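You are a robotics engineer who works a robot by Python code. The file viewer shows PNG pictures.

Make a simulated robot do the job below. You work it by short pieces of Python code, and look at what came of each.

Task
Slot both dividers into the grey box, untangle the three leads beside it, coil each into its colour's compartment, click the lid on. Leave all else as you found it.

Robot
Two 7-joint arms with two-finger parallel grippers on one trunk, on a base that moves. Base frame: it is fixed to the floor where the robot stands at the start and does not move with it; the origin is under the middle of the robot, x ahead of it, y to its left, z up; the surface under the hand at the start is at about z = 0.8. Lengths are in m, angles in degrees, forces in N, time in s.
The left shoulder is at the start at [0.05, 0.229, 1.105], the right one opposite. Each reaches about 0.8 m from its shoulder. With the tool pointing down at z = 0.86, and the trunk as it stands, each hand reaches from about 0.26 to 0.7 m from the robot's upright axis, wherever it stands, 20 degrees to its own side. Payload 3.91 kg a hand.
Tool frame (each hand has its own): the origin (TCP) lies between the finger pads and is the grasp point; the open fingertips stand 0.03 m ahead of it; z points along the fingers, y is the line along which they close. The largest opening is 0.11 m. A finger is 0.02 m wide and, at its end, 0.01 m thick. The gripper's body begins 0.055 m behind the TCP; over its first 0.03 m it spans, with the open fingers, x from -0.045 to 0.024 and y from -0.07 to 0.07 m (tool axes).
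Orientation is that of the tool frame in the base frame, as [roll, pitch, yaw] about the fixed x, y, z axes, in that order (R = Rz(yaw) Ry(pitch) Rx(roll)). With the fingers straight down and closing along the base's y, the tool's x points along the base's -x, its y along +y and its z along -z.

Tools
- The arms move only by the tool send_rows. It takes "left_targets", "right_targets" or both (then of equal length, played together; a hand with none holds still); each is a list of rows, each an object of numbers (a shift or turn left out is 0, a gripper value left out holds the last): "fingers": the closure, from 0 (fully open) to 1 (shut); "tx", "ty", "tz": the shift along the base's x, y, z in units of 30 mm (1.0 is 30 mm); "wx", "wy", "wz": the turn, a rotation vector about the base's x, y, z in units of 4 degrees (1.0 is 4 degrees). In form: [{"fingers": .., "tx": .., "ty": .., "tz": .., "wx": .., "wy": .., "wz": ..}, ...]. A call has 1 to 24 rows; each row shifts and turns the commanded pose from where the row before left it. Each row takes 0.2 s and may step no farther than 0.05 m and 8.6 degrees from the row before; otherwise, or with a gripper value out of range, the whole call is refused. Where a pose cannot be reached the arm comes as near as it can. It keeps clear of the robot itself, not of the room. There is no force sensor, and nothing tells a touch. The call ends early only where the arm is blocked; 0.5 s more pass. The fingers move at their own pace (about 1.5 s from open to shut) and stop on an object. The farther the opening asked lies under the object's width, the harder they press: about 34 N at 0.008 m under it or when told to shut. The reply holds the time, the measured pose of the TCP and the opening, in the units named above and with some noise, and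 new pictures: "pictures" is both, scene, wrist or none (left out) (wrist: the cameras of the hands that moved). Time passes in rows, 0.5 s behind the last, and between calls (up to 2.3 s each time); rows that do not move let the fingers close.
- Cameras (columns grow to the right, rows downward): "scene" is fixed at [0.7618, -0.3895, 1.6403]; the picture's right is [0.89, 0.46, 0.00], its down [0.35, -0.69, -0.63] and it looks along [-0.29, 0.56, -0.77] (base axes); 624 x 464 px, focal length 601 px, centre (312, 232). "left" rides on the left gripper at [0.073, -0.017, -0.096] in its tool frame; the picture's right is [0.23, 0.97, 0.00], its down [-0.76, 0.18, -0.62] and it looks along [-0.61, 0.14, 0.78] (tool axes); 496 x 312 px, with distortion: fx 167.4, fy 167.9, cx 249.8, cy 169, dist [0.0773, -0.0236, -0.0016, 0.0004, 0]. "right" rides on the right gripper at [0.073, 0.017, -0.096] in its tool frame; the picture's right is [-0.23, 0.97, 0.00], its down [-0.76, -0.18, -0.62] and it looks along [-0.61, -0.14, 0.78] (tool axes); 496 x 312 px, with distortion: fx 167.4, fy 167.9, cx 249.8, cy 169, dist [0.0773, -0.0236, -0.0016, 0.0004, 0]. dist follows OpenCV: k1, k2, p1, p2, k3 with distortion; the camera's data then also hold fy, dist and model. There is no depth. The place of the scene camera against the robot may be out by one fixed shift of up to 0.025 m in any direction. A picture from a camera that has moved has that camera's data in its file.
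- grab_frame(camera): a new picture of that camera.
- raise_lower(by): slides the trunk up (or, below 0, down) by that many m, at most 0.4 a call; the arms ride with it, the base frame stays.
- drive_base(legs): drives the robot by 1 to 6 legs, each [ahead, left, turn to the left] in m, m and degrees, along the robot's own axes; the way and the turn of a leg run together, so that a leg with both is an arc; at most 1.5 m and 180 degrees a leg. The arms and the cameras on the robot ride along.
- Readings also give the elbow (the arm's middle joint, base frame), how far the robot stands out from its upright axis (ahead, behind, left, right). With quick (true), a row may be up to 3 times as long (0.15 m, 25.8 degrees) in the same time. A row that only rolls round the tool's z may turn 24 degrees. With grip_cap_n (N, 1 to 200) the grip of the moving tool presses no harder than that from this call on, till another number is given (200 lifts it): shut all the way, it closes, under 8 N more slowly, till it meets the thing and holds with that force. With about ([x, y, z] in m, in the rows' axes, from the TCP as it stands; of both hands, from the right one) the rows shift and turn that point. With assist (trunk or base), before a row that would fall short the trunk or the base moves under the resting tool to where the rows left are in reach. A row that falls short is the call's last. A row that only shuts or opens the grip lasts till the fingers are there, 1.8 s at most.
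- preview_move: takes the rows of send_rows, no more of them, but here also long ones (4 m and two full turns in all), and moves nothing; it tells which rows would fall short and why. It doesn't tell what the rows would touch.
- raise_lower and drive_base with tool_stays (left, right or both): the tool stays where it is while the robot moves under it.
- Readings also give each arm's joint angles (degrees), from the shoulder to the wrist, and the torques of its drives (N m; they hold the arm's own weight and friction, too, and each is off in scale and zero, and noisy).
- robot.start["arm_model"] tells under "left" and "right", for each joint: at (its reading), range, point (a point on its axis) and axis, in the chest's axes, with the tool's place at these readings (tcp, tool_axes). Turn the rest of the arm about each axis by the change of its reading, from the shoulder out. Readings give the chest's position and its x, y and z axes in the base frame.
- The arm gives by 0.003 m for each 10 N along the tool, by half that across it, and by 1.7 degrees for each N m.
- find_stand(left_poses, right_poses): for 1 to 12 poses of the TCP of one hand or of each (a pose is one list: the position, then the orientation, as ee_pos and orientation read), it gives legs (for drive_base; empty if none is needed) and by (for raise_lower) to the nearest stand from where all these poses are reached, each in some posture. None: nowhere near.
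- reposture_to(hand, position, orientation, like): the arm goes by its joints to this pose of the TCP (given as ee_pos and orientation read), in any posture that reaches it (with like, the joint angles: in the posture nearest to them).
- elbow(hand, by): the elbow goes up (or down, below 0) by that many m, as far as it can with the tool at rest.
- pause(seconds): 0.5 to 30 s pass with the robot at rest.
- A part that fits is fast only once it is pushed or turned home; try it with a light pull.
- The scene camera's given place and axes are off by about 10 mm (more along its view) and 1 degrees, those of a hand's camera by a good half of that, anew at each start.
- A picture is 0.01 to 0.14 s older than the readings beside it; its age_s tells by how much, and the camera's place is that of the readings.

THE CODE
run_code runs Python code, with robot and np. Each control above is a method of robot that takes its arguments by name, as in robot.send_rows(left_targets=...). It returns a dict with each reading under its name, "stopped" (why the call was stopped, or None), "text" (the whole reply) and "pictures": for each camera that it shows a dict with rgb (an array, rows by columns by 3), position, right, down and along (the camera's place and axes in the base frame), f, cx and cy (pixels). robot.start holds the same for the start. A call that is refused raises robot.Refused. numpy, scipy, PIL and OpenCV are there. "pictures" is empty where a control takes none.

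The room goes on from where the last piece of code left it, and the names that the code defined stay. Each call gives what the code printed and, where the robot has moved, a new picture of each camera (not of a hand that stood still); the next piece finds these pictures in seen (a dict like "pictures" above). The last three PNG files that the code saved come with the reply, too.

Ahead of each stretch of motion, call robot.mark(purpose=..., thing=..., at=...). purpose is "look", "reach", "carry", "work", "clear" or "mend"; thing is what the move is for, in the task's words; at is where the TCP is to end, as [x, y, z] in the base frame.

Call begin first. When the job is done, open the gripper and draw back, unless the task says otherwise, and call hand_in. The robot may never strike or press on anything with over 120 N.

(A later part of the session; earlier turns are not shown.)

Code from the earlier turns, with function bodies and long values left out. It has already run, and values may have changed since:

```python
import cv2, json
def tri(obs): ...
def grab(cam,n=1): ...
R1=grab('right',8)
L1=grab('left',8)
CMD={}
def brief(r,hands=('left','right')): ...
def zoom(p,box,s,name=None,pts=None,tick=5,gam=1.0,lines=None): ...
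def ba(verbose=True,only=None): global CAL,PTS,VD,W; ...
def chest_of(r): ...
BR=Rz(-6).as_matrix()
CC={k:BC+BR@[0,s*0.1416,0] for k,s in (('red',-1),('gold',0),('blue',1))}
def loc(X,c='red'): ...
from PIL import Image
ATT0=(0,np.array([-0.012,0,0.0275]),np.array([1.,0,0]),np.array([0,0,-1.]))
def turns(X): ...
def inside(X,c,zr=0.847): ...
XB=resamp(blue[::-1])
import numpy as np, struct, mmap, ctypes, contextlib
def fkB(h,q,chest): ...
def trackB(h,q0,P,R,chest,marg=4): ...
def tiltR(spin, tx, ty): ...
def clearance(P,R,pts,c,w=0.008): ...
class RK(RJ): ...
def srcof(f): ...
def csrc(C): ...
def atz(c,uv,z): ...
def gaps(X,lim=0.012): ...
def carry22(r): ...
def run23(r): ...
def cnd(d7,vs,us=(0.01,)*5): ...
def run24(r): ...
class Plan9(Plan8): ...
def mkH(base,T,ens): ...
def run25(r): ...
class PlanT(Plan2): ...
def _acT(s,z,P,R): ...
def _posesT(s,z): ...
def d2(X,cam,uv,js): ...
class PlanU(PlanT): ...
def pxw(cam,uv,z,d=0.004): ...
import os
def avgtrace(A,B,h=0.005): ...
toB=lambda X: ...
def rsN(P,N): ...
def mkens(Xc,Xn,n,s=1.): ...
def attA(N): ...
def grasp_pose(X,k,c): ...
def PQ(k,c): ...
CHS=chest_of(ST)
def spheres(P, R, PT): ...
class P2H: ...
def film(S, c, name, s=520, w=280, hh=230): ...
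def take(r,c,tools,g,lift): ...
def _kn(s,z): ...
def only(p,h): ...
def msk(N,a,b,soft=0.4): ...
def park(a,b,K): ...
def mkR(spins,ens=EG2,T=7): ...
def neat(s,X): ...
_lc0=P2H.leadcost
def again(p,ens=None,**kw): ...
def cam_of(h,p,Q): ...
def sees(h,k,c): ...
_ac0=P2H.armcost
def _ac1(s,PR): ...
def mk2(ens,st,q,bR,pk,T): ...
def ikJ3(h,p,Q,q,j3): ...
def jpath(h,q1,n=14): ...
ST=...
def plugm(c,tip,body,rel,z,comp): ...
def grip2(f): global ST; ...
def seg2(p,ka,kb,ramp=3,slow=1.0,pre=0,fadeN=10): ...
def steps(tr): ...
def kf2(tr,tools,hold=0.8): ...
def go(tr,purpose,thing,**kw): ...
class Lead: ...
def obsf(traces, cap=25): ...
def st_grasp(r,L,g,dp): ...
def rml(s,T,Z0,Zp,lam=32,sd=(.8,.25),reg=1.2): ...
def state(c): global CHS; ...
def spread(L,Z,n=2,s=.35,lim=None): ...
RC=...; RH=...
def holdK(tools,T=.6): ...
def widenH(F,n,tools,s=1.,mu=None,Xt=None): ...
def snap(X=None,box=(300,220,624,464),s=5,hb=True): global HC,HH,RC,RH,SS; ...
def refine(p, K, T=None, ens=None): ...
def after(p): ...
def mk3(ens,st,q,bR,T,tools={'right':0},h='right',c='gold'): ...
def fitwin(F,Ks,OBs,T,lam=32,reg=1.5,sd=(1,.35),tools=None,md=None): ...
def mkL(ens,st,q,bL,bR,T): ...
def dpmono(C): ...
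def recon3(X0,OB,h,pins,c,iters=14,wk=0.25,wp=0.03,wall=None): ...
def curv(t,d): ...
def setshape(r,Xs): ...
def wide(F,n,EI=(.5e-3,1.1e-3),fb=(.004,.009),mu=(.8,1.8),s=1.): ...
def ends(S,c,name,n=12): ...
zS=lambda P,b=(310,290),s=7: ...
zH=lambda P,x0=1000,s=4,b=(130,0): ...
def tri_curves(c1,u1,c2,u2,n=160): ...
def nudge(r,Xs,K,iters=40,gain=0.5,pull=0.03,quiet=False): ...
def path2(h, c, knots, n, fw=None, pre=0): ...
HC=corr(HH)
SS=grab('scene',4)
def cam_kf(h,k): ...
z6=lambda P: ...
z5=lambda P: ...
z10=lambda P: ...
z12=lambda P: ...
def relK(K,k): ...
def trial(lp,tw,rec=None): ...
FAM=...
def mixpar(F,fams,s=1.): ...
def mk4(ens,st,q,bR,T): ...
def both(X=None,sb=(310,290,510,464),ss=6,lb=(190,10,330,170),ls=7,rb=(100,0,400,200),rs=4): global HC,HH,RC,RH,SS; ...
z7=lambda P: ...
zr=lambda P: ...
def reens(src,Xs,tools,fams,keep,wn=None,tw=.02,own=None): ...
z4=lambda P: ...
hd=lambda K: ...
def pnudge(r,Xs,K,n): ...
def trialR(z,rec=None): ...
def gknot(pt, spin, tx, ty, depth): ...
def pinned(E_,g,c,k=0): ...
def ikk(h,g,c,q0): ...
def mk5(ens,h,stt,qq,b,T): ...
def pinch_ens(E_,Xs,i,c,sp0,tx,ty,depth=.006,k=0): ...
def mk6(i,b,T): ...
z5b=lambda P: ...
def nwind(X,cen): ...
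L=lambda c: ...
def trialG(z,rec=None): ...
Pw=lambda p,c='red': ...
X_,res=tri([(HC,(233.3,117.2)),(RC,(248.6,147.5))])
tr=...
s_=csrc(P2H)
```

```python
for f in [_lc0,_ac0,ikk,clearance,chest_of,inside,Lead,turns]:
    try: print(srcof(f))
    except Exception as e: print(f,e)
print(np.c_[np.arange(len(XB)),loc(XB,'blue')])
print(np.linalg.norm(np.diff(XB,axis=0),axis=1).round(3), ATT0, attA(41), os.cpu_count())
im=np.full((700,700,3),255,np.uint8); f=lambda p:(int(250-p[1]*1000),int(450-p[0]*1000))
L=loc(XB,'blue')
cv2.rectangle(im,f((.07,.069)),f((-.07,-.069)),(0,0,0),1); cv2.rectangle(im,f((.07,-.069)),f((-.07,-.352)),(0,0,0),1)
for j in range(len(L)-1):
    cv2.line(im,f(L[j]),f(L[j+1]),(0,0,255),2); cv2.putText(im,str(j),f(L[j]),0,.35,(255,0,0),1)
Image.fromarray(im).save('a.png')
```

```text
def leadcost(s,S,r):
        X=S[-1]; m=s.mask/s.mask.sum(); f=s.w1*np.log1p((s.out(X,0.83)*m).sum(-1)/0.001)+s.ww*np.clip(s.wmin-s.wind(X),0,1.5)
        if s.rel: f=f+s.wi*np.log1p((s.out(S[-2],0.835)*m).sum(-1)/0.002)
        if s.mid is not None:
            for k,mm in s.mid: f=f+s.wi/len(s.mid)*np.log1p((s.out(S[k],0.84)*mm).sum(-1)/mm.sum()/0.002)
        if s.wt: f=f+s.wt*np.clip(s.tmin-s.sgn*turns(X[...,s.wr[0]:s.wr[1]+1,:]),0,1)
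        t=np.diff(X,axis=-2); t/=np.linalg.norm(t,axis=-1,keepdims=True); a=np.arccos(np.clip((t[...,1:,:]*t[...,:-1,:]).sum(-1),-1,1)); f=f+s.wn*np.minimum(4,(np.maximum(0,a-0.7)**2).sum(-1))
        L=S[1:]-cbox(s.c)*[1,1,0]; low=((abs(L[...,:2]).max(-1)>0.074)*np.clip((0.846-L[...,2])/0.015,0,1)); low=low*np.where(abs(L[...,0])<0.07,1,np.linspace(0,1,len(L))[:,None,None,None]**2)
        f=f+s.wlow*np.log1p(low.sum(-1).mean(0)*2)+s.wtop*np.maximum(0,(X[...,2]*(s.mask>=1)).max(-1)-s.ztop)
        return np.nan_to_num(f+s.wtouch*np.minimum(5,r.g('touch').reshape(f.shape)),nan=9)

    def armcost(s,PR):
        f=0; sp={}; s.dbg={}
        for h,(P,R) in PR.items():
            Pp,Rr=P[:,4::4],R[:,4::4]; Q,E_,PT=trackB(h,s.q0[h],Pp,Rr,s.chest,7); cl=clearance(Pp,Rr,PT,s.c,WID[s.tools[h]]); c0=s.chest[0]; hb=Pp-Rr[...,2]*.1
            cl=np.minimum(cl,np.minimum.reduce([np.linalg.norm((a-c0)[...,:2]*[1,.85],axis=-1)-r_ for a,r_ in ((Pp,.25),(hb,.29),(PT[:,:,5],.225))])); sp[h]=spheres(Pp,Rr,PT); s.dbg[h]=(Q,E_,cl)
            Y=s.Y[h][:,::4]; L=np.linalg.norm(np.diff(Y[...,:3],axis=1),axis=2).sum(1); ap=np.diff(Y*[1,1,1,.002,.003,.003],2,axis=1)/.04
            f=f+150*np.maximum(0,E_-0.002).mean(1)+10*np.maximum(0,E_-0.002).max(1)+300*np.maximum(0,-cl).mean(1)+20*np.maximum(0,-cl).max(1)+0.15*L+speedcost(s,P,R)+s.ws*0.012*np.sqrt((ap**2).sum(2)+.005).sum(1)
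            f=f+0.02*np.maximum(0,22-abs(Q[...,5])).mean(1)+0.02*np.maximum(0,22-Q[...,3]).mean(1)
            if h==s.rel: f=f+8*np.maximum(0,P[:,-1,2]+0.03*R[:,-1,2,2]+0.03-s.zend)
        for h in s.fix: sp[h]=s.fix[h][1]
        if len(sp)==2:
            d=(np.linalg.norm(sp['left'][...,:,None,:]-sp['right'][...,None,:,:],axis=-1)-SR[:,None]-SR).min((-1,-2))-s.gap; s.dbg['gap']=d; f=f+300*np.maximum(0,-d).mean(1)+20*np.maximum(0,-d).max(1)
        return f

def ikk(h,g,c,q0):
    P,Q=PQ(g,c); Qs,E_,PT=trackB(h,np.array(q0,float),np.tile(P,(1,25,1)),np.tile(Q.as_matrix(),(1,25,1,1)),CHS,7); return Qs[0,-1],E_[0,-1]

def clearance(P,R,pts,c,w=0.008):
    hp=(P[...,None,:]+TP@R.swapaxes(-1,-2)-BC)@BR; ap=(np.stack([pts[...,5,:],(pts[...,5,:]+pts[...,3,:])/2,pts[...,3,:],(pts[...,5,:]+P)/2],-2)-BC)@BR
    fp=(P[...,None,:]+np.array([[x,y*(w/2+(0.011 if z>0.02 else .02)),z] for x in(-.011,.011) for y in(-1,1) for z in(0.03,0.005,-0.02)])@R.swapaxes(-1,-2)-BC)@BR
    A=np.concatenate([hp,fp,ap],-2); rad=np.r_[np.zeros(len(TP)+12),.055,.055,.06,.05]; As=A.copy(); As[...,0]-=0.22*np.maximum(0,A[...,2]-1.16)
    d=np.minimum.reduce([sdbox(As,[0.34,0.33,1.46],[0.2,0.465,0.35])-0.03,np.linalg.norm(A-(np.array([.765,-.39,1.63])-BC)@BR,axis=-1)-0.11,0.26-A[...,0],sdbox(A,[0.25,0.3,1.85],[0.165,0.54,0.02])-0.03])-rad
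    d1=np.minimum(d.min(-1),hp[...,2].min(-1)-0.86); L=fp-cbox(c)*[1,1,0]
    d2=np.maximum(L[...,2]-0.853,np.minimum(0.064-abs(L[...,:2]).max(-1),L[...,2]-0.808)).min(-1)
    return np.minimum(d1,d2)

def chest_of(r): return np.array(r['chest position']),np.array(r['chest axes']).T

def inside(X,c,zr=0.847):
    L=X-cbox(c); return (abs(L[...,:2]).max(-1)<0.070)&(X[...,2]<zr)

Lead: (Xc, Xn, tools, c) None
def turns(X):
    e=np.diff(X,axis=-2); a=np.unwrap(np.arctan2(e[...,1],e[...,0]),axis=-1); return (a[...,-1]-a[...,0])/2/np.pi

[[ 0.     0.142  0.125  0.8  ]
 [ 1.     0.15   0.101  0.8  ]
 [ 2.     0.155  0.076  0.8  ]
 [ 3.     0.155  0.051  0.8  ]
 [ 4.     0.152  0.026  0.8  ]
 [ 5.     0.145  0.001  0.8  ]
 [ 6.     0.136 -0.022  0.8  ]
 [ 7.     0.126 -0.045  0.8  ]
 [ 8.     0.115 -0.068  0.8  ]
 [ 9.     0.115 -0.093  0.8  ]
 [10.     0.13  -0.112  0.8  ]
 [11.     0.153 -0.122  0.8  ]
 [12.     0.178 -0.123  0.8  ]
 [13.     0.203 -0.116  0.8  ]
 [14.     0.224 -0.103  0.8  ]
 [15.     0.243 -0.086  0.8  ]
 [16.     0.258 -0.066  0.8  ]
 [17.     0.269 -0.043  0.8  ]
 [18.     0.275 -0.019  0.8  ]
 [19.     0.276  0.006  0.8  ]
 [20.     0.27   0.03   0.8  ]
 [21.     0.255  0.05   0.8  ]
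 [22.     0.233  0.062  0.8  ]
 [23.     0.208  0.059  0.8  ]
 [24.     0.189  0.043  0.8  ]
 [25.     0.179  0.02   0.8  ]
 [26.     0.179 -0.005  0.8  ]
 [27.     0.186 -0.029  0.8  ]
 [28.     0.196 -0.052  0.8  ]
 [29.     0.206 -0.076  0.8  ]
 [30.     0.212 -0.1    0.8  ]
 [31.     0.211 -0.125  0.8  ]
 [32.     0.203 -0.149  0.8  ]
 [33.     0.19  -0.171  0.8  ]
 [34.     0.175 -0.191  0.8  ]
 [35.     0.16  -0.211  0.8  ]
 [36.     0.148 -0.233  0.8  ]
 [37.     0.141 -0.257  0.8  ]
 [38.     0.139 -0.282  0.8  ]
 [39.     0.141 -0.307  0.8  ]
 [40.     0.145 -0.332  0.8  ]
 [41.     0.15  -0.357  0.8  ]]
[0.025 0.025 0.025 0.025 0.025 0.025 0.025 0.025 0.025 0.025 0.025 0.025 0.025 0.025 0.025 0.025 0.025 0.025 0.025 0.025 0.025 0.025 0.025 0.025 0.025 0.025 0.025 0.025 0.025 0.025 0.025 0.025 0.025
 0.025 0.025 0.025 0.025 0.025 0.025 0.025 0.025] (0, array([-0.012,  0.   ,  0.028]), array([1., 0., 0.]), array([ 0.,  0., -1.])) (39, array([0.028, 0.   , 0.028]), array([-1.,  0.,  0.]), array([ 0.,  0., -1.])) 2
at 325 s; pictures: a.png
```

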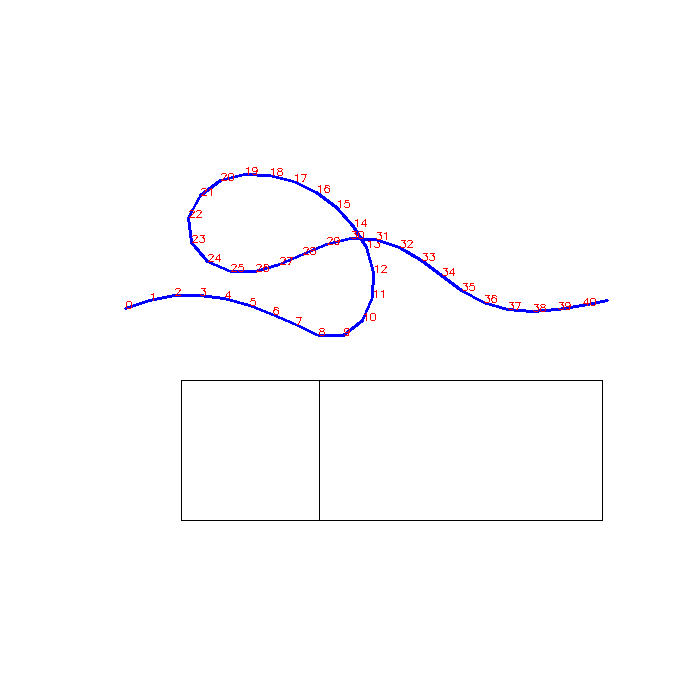

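```python
st,q=state('blue'); CH0=CHS; print(CHS[0],st)
def reach(h,gs,q0):
    out=[]; qq=np.array(q0,float)
    for g in gs:
        P,Q=PQ(np.array(g,float),'blue'); Qs,E_,PT=trackB(h,qq,np.tile(P,(1,25,1)),np.tile(Q.as_matrix(),(1,25,1,1)),CHS,7); qq=Qs[0,-1]
        cl=clearance(P[None,None],Q.as_matrix()[None,None],PT[:,-1:],'blue')
        print(h,np.array(g),'E %.4f'%E_[0,-1],'cl %.3f'%cl.min(),qq.round())
gR=[[.141,-.338,.9,-82,0,0],[.141,-.338,.829,-82,0,0],[0.03,-.25,1.0,-82,0,0],[0.0,-.15,1.13,-82,0,0],[-.05,-.08,1.05,-60,0,0],[0.03,-.06,1.0,20,0,0],[0.06,.03,.93,100,0,0],[0.0,.05,.88,170,0,0],[-.04,.02,.85,205,0,0]]
gL=[[.147,.113,.9,102,0,0],[.147,.113,.829,102,0,0],[.147,.113,.829,102,-15,0],[.147,.113,.829,102,15,0],[.147,.113,.829,102,0,15],[.147,.113,.829,102,0,-15],[0.03,.15,1.0,100,0,0],[0,.15,1.13,90,0,0],[-.05,.08,1.05,60,0,0],[0.03,.06,1.0,-20,0,0],[0.06,-.03,.93,-100,0,0],[0.0,-.05,.88,-170,0,0],[-.04,-.02,.85,-205,0,0]]
for dv in (0,0.14):
    CHS=(CH0[0]+BR[:,1]*dv,CH0[1]); print('dv',dv)
    reach('right',gR,q['right']); reach('left',[[0,.22,1.06,-45,0,-30],[0,.22,1.0,20,0,-10]]+gL,q['left'])
CHS=CH0
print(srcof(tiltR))
```

```text
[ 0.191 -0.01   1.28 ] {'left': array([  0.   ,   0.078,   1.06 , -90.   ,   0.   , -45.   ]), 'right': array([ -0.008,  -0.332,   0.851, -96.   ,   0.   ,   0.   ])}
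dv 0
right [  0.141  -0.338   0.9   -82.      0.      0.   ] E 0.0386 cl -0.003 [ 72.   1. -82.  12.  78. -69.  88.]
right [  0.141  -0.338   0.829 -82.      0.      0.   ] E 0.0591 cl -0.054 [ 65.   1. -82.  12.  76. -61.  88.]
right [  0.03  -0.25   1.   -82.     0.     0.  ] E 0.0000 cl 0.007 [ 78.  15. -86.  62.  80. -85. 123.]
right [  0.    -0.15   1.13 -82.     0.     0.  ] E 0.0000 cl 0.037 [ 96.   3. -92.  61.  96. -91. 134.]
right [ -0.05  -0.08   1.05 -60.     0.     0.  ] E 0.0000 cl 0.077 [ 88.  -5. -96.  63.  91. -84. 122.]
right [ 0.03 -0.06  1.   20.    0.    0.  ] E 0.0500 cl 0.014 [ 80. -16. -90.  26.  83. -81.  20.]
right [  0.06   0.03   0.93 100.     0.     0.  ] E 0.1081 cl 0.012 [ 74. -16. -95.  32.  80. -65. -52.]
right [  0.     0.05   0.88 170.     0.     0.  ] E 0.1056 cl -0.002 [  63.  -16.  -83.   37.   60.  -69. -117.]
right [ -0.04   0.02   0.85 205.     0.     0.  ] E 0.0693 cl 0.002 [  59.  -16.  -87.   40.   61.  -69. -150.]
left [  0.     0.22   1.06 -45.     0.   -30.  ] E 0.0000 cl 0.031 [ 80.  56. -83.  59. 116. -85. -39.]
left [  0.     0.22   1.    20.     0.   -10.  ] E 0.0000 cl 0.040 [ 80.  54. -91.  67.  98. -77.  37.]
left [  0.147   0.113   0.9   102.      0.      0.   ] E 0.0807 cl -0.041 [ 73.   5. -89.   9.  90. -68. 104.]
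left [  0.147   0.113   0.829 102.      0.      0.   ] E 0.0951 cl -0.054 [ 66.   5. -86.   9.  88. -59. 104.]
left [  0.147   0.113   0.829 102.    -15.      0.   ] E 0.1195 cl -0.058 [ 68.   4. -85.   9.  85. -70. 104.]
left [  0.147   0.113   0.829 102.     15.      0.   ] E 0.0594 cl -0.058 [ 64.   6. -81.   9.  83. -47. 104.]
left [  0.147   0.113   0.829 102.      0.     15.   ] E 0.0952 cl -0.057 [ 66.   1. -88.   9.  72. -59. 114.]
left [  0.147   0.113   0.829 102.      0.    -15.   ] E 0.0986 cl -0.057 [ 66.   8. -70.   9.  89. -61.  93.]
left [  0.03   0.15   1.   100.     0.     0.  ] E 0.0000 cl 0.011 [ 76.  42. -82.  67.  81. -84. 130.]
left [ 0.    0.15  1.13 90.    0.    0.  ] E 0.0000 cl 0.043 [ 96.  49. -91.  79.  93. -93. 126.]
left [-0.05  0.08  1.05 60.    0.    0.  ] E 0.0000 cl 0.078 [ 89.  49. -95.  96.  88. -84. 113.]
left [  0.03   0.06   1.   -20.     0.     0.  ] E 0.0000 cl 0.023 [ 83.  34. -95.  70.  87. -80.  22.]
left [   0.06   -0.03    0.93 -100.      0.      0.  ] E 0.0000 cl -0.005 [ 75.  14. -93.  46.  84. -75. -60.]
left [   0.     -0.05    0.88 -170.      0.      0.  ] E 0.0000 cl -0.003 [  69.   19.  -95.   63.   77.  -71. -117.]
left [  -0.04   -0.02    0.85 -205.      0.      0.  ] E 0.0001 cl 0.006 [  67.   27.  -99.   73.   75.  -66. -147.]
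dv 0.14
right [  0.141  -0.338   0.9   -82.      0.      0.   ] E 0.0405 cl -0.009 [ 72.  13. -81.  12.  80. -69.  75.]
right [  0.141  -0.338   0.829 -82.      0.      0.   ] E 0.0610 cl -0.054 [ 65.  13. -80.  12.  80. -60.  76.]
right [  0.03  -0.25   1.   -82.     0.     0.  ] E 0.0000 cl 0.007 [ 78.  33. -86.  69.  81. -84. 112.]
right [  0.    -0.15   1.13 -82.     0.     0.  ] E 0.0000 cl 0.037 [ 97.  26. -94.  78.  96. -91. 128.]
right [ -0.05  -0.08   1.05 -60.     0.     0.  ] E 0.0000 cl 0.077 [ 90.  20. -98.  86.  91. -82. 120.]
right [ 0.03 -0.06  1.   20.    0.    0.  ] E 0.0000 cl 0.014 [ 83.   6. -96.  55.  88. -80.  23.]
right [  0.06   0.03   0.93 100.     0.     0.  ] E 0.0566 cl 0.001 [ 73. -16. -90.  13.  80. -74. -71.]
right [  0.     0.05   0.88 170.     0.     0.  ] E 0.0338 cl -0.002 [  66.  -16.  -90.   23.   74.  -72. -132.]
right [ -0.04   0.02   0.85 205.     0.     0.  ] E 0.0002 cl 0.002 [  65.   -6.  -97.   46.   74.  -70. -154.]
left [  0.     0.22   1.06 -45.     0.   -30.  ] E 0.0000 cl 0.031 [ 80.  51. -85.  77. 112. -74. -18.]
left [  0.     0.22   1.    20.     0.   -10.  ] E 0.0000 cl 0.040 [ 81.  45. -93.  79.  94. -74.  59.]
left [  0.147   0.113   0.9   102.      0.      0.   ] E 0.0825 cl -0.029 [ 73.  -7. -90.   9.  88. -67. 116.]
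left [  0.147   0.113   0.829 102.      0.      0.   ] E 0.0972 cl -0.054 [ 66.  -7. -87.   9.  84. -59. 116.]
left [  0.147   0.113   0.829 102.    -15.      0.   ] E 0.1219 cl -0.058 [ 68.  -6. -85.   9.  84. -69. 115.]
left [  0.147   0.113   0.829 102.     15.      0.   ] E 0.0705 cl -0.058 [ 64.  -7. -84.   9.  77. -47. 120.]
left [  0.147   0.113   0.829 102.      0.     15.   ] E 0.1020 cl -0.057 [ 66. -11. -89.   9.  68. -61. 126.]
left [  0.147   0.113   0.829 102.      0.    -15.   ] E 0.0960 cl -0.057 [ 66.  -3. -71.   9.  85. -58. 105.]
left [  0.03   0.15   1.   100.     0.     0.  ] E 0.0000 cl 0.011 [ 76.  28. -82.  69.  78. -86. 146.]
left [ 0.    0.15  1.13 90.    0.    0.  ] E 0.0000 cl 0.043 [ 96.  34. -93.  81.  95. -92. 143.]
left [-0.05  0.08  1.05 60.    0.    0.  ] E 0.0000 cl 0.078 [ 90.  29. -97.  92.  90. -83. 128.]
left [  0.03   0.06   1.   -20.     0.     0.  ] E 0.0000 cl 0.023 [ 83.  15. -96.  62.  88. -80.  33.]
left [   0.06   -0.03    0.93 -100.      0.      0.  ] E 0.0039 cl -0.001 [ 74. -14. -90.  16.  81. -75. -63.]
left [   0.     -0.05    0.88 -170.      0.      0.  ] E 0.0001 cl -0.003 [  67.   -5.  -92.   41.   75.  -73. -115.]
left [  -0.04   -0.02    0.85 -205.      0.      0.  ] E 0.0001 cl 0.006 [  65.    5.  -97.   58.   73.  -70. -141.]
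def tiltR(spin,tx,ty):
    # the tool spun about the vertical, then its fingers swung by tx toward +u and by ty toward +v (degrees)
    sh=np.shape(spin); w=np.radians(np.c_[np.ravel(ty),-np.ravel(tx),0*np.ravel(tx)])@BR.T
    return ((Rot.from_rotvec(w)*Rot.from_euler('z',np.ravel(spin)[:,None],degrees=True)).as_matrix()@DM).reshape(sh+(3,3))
at 325 s; pictures: none, as the robot has not moved
```

```python
x,R_,pts,ax=fkB('right',q['right'][None],CH0); print(pts[0].round(3),x)
print({k:ST[k] for k in ST if 'stand' in k or 'out' in k}); print(ST['text'][-900:])
Ssc=W['S']; print('table edge',[atz(Ssc,p,0.798).round(3) for p in [(310,218),(105,450),(438,66)]])
def reach1(h,g,q0):
    P,Q=PQ(np.array(g,float),'blue'); Qs,E_,PT=trackB(h,np.array(q0,float),np.tile(P,(1,25,1)),np.tile(Q.as_matrix(),(1,25,1,1)),CHS,7)
    ap=(PT[0,-1,5]-CC['blue']*[1,1,0])@BR
    return E_[0,-1],ap,Qs[0,-1]
for du,dv in ((0,0),(0.035,0),(0,.1),(0.035,.1),(0.07,.1)):
  for dz in (0,-.1,-.18):
    CHS=(CH0[0]+BR[:,1]*dv+BR[:,0]*du+[0,0,dz],CH0[1]); o=[]
    for tx in (0,10,20):
        a=reach1('right',[.141,-.338,.829,-82,tx,0],[66,20,-85,40,75,-60,100]); b=reach1('left',[.147,.113,.829,102,tx,0],[66,10,-85,40,75,-60,110])
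        o.append('tx%d R %.3f L %.3f'%(tx,a[0],b[0]))
    print(du,dv,dz,o,b[1].round(3))
CHS=CH0
```

```text
[[ 0.223 -0.179  1.281]
 [ 0.216 -0.243  1.281]
 [ 0.287 -0.289  1.241]
 [ 0.461 -0.38   1.146]
 [ 0.544 -0.343  1.108]
 [ 0.7   -0.23   1.041]
 [ 0.7   -0.23   0.986]] [[ 0.699 -0.23   0.851]]
{"right joints allow a turn about the tool's z of": [40.0, -300.0], 'stands out': [0.594, 0.295, 0.525, 0.403]}
clock: 324.7
left_ee_pos: [0.7491, 0.1791, 1.059]
left_orientation: [-173.9, 44.7, 92.5]
left_opening: 0.0246
left_joint angles: [73.7, 52.2, -80.0, 72.2, 125.9, -72.2, -74.1]
left_joint torques: [13.86, 2.19, 6.47, 0.67, 0.63, 0.07, 0.01]
left_elbow: [0.4892, 0.4241, 1.2298]
right_ee_pos: [0.6998, -0.2292, 0.8518]
right_orientation: [-179.9, 0.1, 83.6]
right_opening: 0.0002
right_joint angles: [62.3, 24.5, -87.8, 63.7, 71.0, -70.8, 132.3]
right_joint torques: [13.12, -0.1, 6.82, 2.07, -0.28, 0.31, 0.02]
right_elbow: [0.4609, -0.3804, 1.1442]
right joints allow a turn about the tool's z of: [40.0, -300.0]
trunk travel left (down, up): [-0.5, 0.003]
robot x, y, heading: [0.1913, -0.0139, -6.0]
stands out: [0.594, 0.295, 0.525, 0.403]
chest position: [0.1907, -0.0102, 1.2805]
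chest axes: [[0.9945, -0.1047, 0.0001], [0.1047, 0.9945, 0.0], [-0.0001, 0.0, 1.0]]
table edge [array([0.443, 0.227, 0.798]), array([ 0.384, -0.267,  0.798]), array([0.494, 0.761, 0.798])]
0 0 0 ['tx0 R 0.059 L 0.063', 'tx10 R 0.036 L 0.040', 'tx20 R 0.015 L 0.019'] [0.06  0.111 1.012]
0 0 -0.1 ['tx0 R 0.032 L 0.036', 'tx10 R 0.007 L 0.011', 'tx20 R 0.000 L 0.000'] [0.082 0.113 1.008]
0 0 -0.18 ['tx0 R 0.020 L 0.035', 'tx10 R 0.000 L 0.000', 'tx20 R 0.000 L 0.000'] [0.082 0.113 1.008]
0.035 0 0 ['tx0 R 0.032 L 0.036', 'tx10 R 0.009 L 0.013', 'tx20 R 0.000 L 0.000'] [0.082 0.113 1.008]
0.035 0 -0.1 ['tx0 R 0.005 L 0.009', 'tx10 R 0.000 L 0.000', 'tx20 R 0.000 L 0.000'] [0.082 0.113 1.008]
0.035 0 -0.18 ['tx0 R 0.000 L 0.000', 'tx10 R 0.000 L 0.000', 'tx20 R 0.000 L 0.000'] [0.082 0.113 1.008]
0 0.1 0 ['tx0 R 0.058 L 0.063', 'tx10 R 0.035 L 0.040', 'tx20 R 0.014 L 0.019'] [0.061 0.115 1.012]
0 0.1 -0.1 ['tx0 R 0.031 L 0.036', 'tx10 R 0.006 L 0.011', 'tx20 R 0.000 L 0.000'] [0.082 0.113 1.008]
0 0.1 -0.18 ['tx0 R 0.018 L 0.023', 'tx10 R 0.000 L 0.000', 'tx20 R 0.000 L 0.000'] [0.082 0.113 1.008]
0.035 0.1 0 ['tx0 R 0.031 L 0.036', 'tx10 R 0.008 L 0.013', 'tx20 R 0.000 L 0.000'] [0.082 0.113 1.008]
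0.035 0.1 -0.1 ['tx0 R 0.004 L 0.008', 'tx10 R 0.000 L 0.000', 'tx20 R 0.000 L 0.000'] [0.082 0.113 1.008]
0.035 0.1 -0.18 ['tx0 R 0.000 L 0.000', 'tx10 R 0.000 L 0.000', 'tx20 R 0.000 L 0.000'] [0.082 0.113 1.008]
0.07 0.1 0 ['tx0 R 0.005 L 0.010', 'tx10 R 0.000 L 0.000', 'tx20 R 0.000 L 0.000'] [0.082 0.113 1.008]
0.07 0.1 -0.1 ['tx0 R 0.000 L 0.000', 'tx10 R 0.000 L 0.000', 'tx20 R 0.000 L 0.000'] [0.082 0.113 1.008]
0.07 0.1 -0.18 ['tx0 R 0.000 L 0.000', 'tx10 R 0.000 L 0.000', 'tx20 R 0.000 L 0.000'] [0.082 0.113 1.008]
at 325 s; pictures: none, as the robot has not moved
```

```python
s0=robot.start; print({k:s0[k] for k in s0 if k in('stands out','chest position','trunk travel left (down, up)')})
Image.fromarray(np.hstack([s0['pictures']['scene']['rgb'],SS['rgb']])).save('a.png')
L=[(k,v.get('clock'),v.get('chest position'),v.get('robot x, y, heading'),v.get('stands out')) for k,v in list(globals().items()) if isinstance(v,dict) and 'chest position' in v]
for l in L: print(l)
pics=[(k,v['rgb'].shape) for k,v in list(globals().items()) if isinstance(v,dict) and 'rgb' in v and v['rgb'].shape[0]==464]; print([k for k,_ in pics])
```

```text
{'trunk travel left (down, up)': [-0.325, 0.178], 'stands out': [0.461, 0.295, 0.592, 0.348], 'chest position': [-0.0001, -0.0003, 1.1053]}
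('ST', 324.7, [0.1907, -0.0102, 1.2805], [0.1913, -0.0139, -6.0], [0.594, 0.295, 0.525, 0.403])
('ST2', 6.4, [0.1901, -0.0102, 1.1063], [0.1913, -0.0139, -6.0], [0.519, 0.295, 0.586, 0.597])
('ST3', 7.9, [0.1901, -0.0102, 1.1063], [0.1913, -0.0139, -6.0], [0.519, 0.295, 0.585, 0.597])
('ST4', 15.4, [0.1899, -0.0095, 1.1073], [0.1913, -0.0139, -6.0], [0.585, 0.295, 0.391, 0.597])
('s0', 0.0, [-0.0001, -0.0003, 1.1053], [-0.0015, -0.0013, -0.0], [0.461, 0.295, 0.592, 0.348])
['S2', 'S3', 'S4', 'S5', 'S6', 'S7', 'Sb', 'Sc', 'Se', 'Sf', 'SS', 'SS_old', 'S23', 'S24', 'Ssc']
at 325 s; pictures: a.png
```

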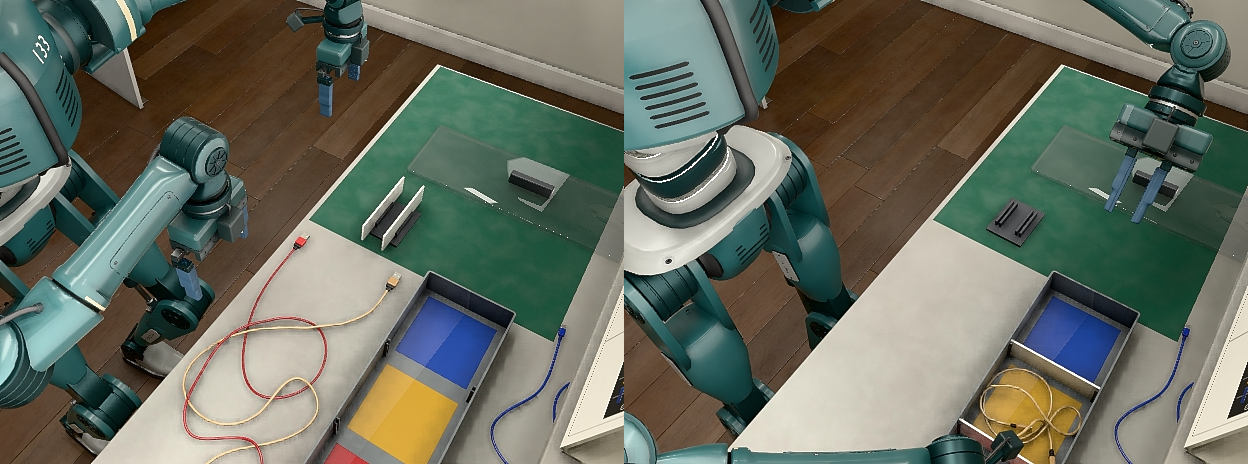

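```python
tr=path2('right','blue',[[-0.008,-0.332,0.882,-96,0,0],[-0.004,-0.333,0.915,-95,1,0],[0.02,-0.335,0.935,-91,4,0],[0.06,-0.337,0.94,-86,8,0]],11,fw=[0,0,0.012,0.03])
ok=go(tr,'clear','red lead')
both(None,sb=(310,230,624,464),ss=3,lb=(205,80,275,135),ls=9,rb=(60,0,400,200),rs=3)
```

```text
11 rows: every row is in reach
{'right': (np.float64(0.018), np.float64(3.0), 11)}
t 327.5 stopped None
right [0.7653, -0.2413, 0.9414] [172.1, 1.4, 93.7] open 0.0327 err mm [-0.6 -0.7  1.4] deg [-0.  -0.  -0.2]
   J [71.6, 23.8, -85.3, 61.5, 71.3, -73.3, 119.6] T [14.1, -0.66, 7.41, 0.87, -0.48, 0.34, 0.14] elb [0.4801, -0.3793, 1.1887]
at 328 s; pictures: scene, right, a.png, b.png, c.png
```

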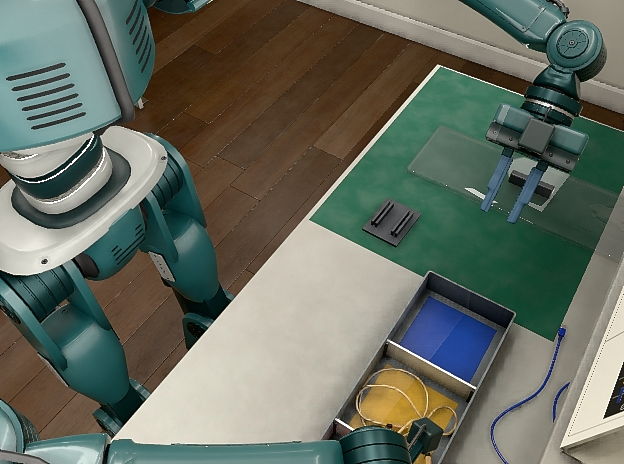

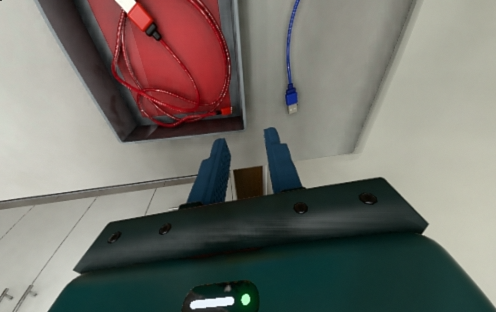

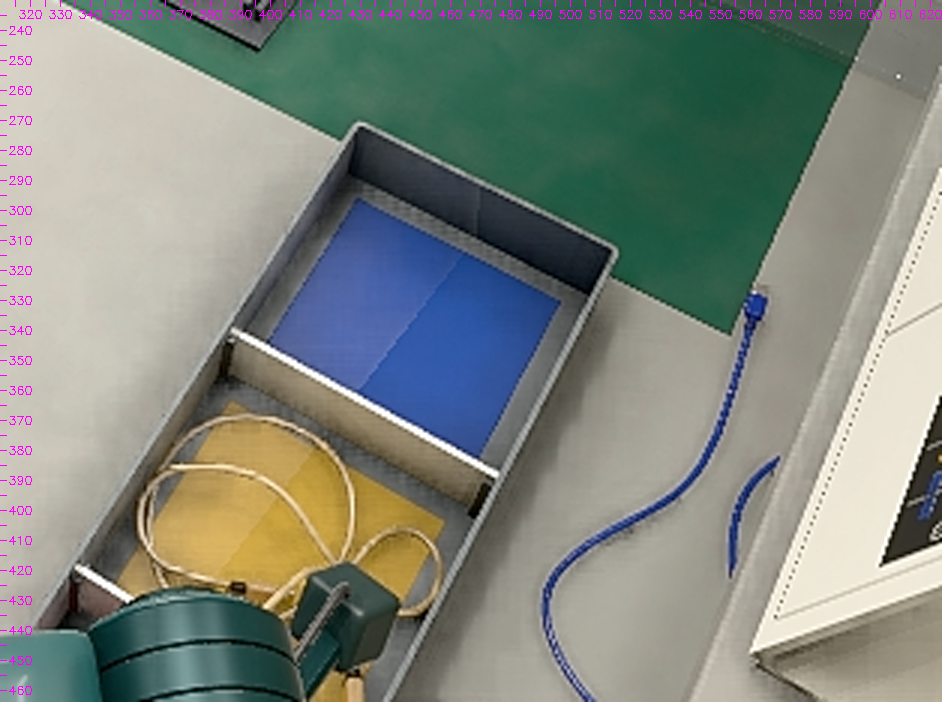

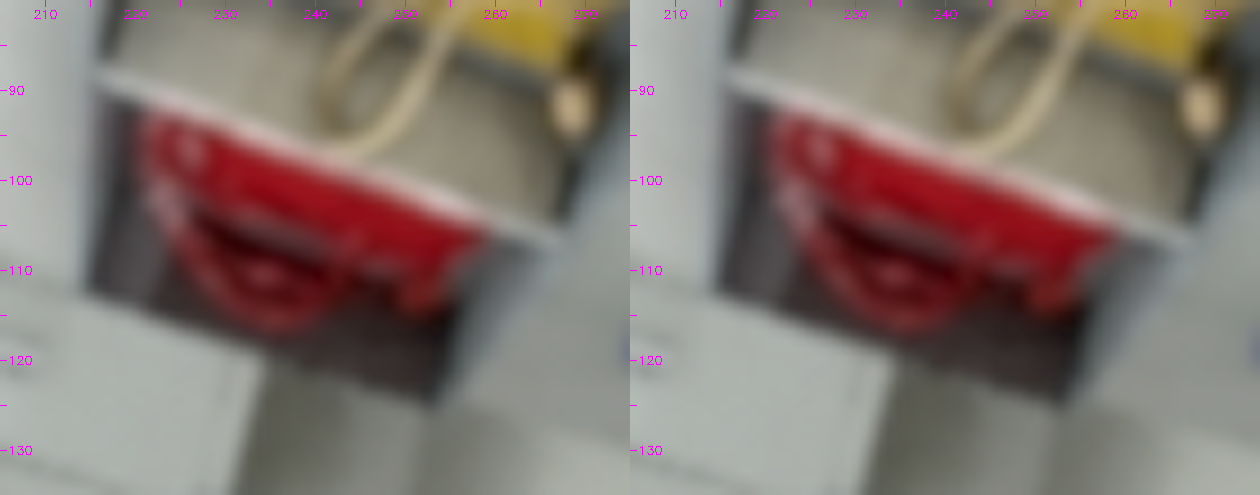

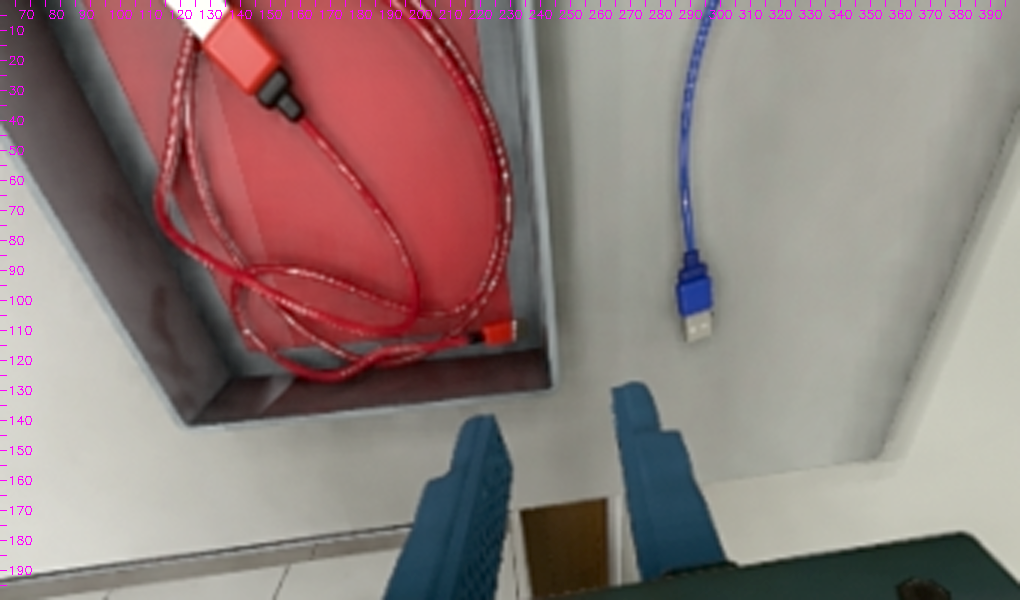

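```python
X_,res=tri([(HC,(235.2,116.3)),(RC,(184,110.7))]); print('arch',loc(X_,'red'),res)
RHr=RH; RCr=RC
bU2,hU2=plugm(RC,(292.3,112),(291.3,98),(290.5,85),0.803,'blue')
robot.mark(purpose='reach',thing='blue lead',at=CMD['right'][0].round(3).tolist())
r=robot.drive_base(legs=[[0.033,0.15,0]],tool_stays='right'); ST=r; print(r['stopped'],r['robot x, y, heading']); brief(r)
if not r['stopped']:
    r=robot.raise_lower(by=-0.10,tool_stays='right'); ST=r; print(r['stopped'],r['chest position']); brief(r)
```

```text
arch [[ 0.001 -0.045  0.845]] [0.0035, 0.0035]
tip [ 0.849 -0.271  0.803] body [ 0.847 -0.251  0.803] relief [ 0.846 -0.234  0.803] len 0.0369 head -85.5 loc [[ 0.142 -0.339  0.803]]
stopped in leg 1: the robot was blocked (the scanner: something stands in the base's way); the commanded pose is now the measured one [0.2061, 0.0318, -6.0]
t 331.0 stopped stopped in leg 1: the robot was blocked (the scanner: something stands in the base's way); the commanded pose is now the measured one
left [0.7635, 0.222, 1.0581] [-173.9, 44.7, 92.5] open 0.0246 err mm [13.8 43.2 -1.9] deg [-0.   0.1 -0. ]
   J [73.8, 52.3, -80.0, 72.3, 126.0, -72.3, -74.0] T [13.8, 2.02, 6.5, 0.63, 0.64, 0.08, 0.01] elb [0.5019, 0.4679, 1.223]
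right [0.7658, -0.2395, 0.9404] [172.1, 1.3, 93.6] open 0.03 err mm [-0.1  1.1  0.4] deg [ 0.1 -0.  -0.3]
   J [71.4, 30.8, -86.0, 66.4, 72.5, -72.2, 117.8] T [13.2, 0.36, 7.32, -0.37, -0.37, 0.38, 0.08] elb [0.477, -0.3654, 1.19]
at 331 s; pictures: scene, left
```

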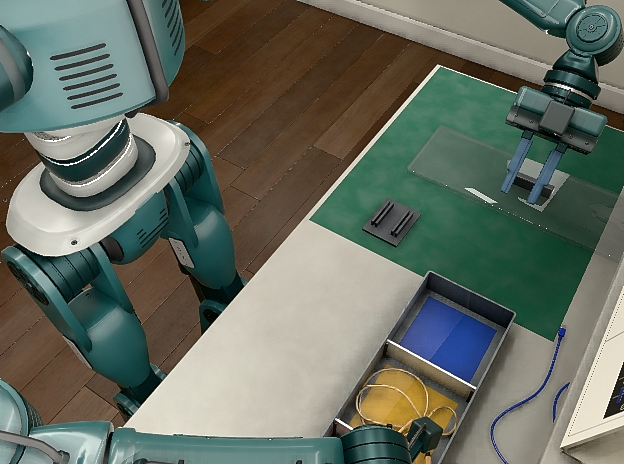

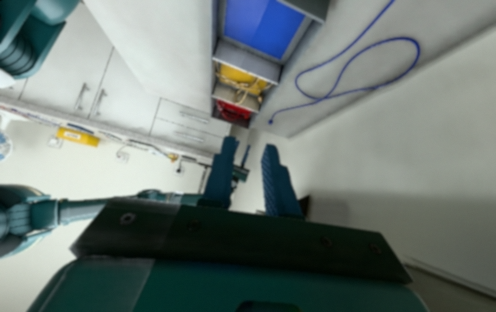

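```python
print(r['text'][:1500])
hp=[(k,v['position'].round(2) if hasattr(v['position'],'round') else v['position'],np.round(v['along'],2)) for k,v in list(globals().items()) if isinstance(v,dict) and 'rgb' in v and v['rgb'].shape[0]==312]
for a in hp: print(a)
Image.fromarray(np.hstack([s0['pictures'][c]['rgb'] for c in ('left','right')])).resize((1488,468)).save('a.png')
```

```text
clock: 331.0
left_ee_pos: [0.7635, 0.222, 1.0581]
left_orientation: [-173.9, 44.7, 92.5]
left_opening: 0.0246
left_joint angles: [73.8, 52.3, -80.0, 72.3, 126.0, -72.3, -74.0]
left_joint torques: [13.8, 2.02, 6.5, 0.63, 0.64, 0.08, 0.01]
left_elbow: [0.5019, 0.4679, 1.223]
right_ee_pos: [0.7658, -0.2395, 0.9404]
right_orientation: [172.1, 1.3, 93.6]
right_opening: 0.03
right_joint angles: [71.4, 30.8, -86.0, 66.4, 72.5, -72.2, 117.8]
right_joint torques: [13.2, 0.36, 7.32, -0.37, -0.37, 0.38, 0.08]
right_elbow: [0.477, -0.3654, 1.19]
trunk travel left (down, up): [-0.5, 0.003]
robot x, y, heading: [0.2061, 0.0318, -6.0]
stands out: [0.638, 0.295, 0.525, 0.435]
chest position: [0.2038, 0.0329, 1.2803]
chest axes: [[0.9945, -0.1047, 0.0], [0.1047, 0.9945, 0.0], [0.0, 0.0, 1.0]]
stopped in leg 1: the robot was blocked (the scanner: something stands in the base's way); the commanded pose is now the measured one
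('Rr', array([0.34, 0.01, 1.06]), array([ 0.61, -0.14, -0.78]))
('R0', array([0.34, 0.01, 1.06]), array([ 0.61, -0.14, -0.78]))
('L0', array([0.32, 0.42, 1.03]), array([ 0.61,  0.14, -0.78]))
('R1', array([ 0.53, -0.04,  1.06]), array([ 0.59, -0.2 , -0.78]))
('L1', array([0.56, 0.38, 1.03]), array([ 0.62,  0.08, -0.78]))
('R2', array([ 0.51, -0.35,  1.08]), array([0.93, 0.37, 0.05]))
('L2', array([0.59, 0.36, 1.02]), array([ 0.08, -0.62, -0.78]))
('c', array([ 0.69, -0.25,  1.06]), array([-0.12,  0.71, -0.69]))
('L3', array([0.59, 0.36, 0.95]), array([ 0.06, -0.62, -0.78]))
('L4', array([0.66, 0.02, 1.01]), array([ 0.62,  0.07, -0.78]))
('L5', array([0.66, 0.02, 0.98]), array([ 0.62,  0.08, -0.78]))
('L6', array([0.66, 0.02, 0.95]), array([ 0.62,  0.08, -0.78]))
('L7', array([0.66, 0.02, 0.95]), array([ 0.62,  0.08, -0.78]))
('C9', array([0.75, 0.02, 0.93]), array([ 0.  , -0.73, -0.68]))
('Ra', array([ 0.51, -0.35,  1.08]), array([0.93, 0.37, 0.05]))
('Rb', array([ 0.51, -0.34,  1.08]), array([0.93, 0.37, 0.05]))
('Lc', array([0.71, 0.15, 1.05]), array([ 0.06, -0.79, -0.61]))
('Rc', array([ 0.62, -0.22,  0.99]), array([-0.34, -0.52, -0.78]))
('Rd', array([ 0.62, -0.22,  0.93]), array([-0.32, -0.54, -0.78]))
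('Le', array([0.71, 0.15, 1.05]), array([ 0.06, -0.79, -0.61]))
('Re', array([ 0.56, -0.09,  1.17]), array([-0. , -0.8, -0.6]))
('CR', array([ 0.56, -0.1 ,  1.17]), array([ 0.01, -0.8 , -0.6 ]))
('CL', array([0.71, 0.16, 1.05]), array([ 0.06, -0.79, -0.61]))
('Lf', array([0.71, 0.16, 1.05]), array([ 0.06, -0.79, -0.61]))
('Rf', array([ 0.56, -0.09,  1.34]), array([-0. , -0.8, -0.6]))
('Rg', array([ 0.5 , -0.06,  1.5 ]), array([ 0.69, -0.48,  0.54]))
('CG', array([ 0.49, -0.06,  1.5 ]), array([ 0.7 , -0.47,  0.53]))
('HH', array([0.74, 0.3 , 1.08]), array([ 0.1 , -0.99, -0.14]))
('HC', array([0.74, 0.3 , 1.07]), array([ 0.1 , -0.99, -0.13]))
('HC0', array([0.61, 0.01, 1.11]), array([ 0.08, -0.36, -0.93]))
('H1', array([ 0.59, -0.19,  1.18]), array([ 0.55, -0.16, -0.82]))
('HC1', array([ 0.59, -0.19,  1.18]), array([ 0.54, -0.16, -0.82]))
('HC2', array([ 0.69, -0.16,  0.99]), array([-0.02, -0.4 , -0.92]))
('HC7', array([ 0.62, -0.02,  1.08]), array([ 0.03, -0.34, -0.94]))
('H7', array([ 0.61, -0.02,  1.08]), array([ 0.03, -0.34, -0.94]))
('RH', array([ 0.76, -0.17,  1.04]), array([ 0.01, -0.63, -0.78]))
('RC', array([ 0.76, -0.17,  1.04]), array([ 0.02, -0.62, -0.78]))
('R17', array([ 0.72, -0.16,  0.97]), array([-0.35, -0.34, -0.87]))
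('L17', array([0.75, 0.2 , 1.19]), array([-0.14, -0.38, -0.91]))
('R18', array([ 0.69, -0.14,  0.98]), array([-0.38, -0.6 , -0.7 ]))
('L18', array([0.75, 0.2 , 1.19]), array([-0.14, -0.38, -0.91]))
('R19', array([ 0.79, -0.1 ,  1.03]), array([-0.04, -0.6 , -0.8 ]))
('L19', array([0.75, 0.2 , 1.19]), array([-0.14, -0.38, -0.91]))
('RC19', array([ 0.79, -0.1 ,  1.03]), array([-0.03, -0.6 , -0.8 ]))
('R20', array([ 0.74, -0.11,  1.03]), array([-0.15, -0.6 , -0.79]))
('L20', array([0.75, 0.2 , 1.19]), array([-0.14, -0.38, -0.91]))
('RC20', array([ 0.74, -0.11,  1.04]), array([-0.14, -0.6 , -0.79]))
('R21', array([ 0.64, -0.42,  1.02]), array([ 0.5 ,  0.4 , -0.77]))
('L21', array([0.75, 0.2 , 1.19]), array([-0.14, -0.38, -0.91]))
('R22', array([ 0.69, -0.23,  1.22]), array([ 0.28,  0.15, -0.95]))
('L22', array([0.75, 0.2 , 1.19]), array([-0.14, -0.38, -0.91]))
('RH2', array([ 0.69, -0.23,  1.22]), array([ 0.28,  0.15, -0.95]))
('HH2', array([0.75, 0.2 , 1.19]), array([-0.14, -0.38, -0.91]))
('R23', array([ 0.7 , -0.16,  1.28]), array([ 0.28,  0.15, -0.95]))
('L23', array([0.75, 0.2 , 1.19]), array([-0.14, -0.38, -0.91]))
('R24', array([ 0.66, -0.17,  0.97]), array([ 0.97, -0.14, -0.2 ]))
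('L24', array([0.75, 0.2 , 1.19]), array([-0.14, -0.38, -0.91]))
('R25', array([ 0.59, -0.2 ,  0.96]), array([ 0.86, -0.25, -0.44]))
('L25', array([0.75, 0.2 , 1.19]), array([-0.14, -0.38, -0.91]))
('C8', array([ 0.78, -0.05,  0.94]), array([-0.69,  0.04, -0.72]))
('RHu', array([ 0.72, -0.16,  0.95]), array([-0.21, -0.59, -0.78]))
('RCu', array([ 0.72, -0.16,  0.95]), array([-0.2 , -0.58, -0.79]))
('RHr', array([ 0.76, -0.17,  1.04]), array([ 0.01, -0.63, -0.78]))
('RCr', array([ 0.76, -0.17,  1.04]), array([ 0.02, -0.62, -0.78]))
at 331 s; pictures: a.png
```

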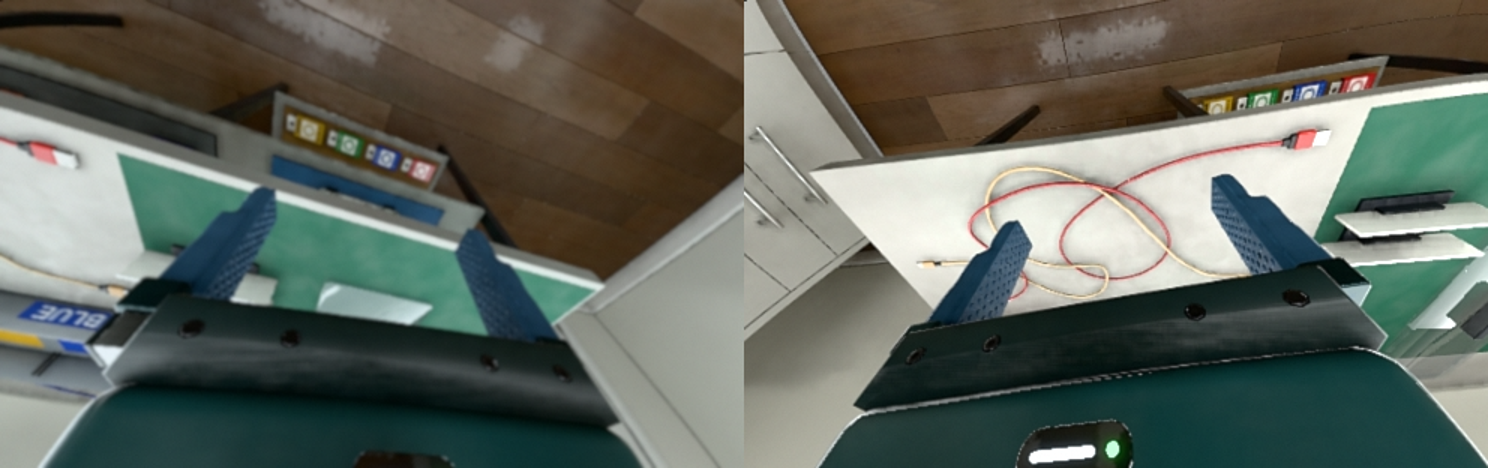

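```python
Rs=s0['pictures']['right']; Ls=s0['pictures']['left']
base=np.array([0.2061,0.0318,0])
rb=lambda X:((X-base)@BR).round(3)
for p in [(194,72),(283,60),(405,40)]: print('R floor',atz(Rs,p,0).round(3),rb(atz(Rs,p,0)))
for p in [(186,57),(294,98),(80,14)]: print('L floor',atz(Ls,p,0).round(3),rb(atz(Ls,p,0)))
for a,b in [((314,70),(206,87)),((412,54),(281,114))]:
    X_,res=tri([(Rs,a),(Ls,b)]); print('panel',X_.round(3),res,rb(X_))
Image.fromarray(np.vstack([zoom(Ls,(0,0,496,160),3,gam=.6,tick=20),zoom(Rs,(0,0,496,160),3,gam=.6,tick=20)])).save('a.png')
SS=grab('scene',3); Image.fromarray(zoom(SS,(60,220,330,464),4,gam=.6,tick=10)).save('b.png')
Image.fromarray(np.vstack([zoom(L1,(0,0,496,160),3,gam=.6,tick=20),zoom(R1,(0,0,496,160),3,gam=.6,tick=20)])).save('c.png')
```

```text
R floor [ 0.441 -0.326  0.   ] [ 0.271 -0.331  0.   ]
R floor [0.496 0.15  0.   ] [0.276 0.148 0.   ]
R floor [0.562 0.725 0.   ] [0.282 0.727 0.   ]
L floor [0.498 0.131 0.   ] [0.28 0.13 0.  ]
L floor [0.553 0.738 0.   ] [0.271 0.739 0.   ]
L floor [ 0.451 -0.316  0.   ] [ 0.28 -0.32  0.  ]
panel [0.556 0.264 0.159] [0.0104, 0.0104] [0.323 0.267 0.159]
panel [0.59  0.647 0.183] [0.0075, 0.0075] [0.317 0.652 0.183]
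at 331 s; pictures: a.png, b.png, c.png
```

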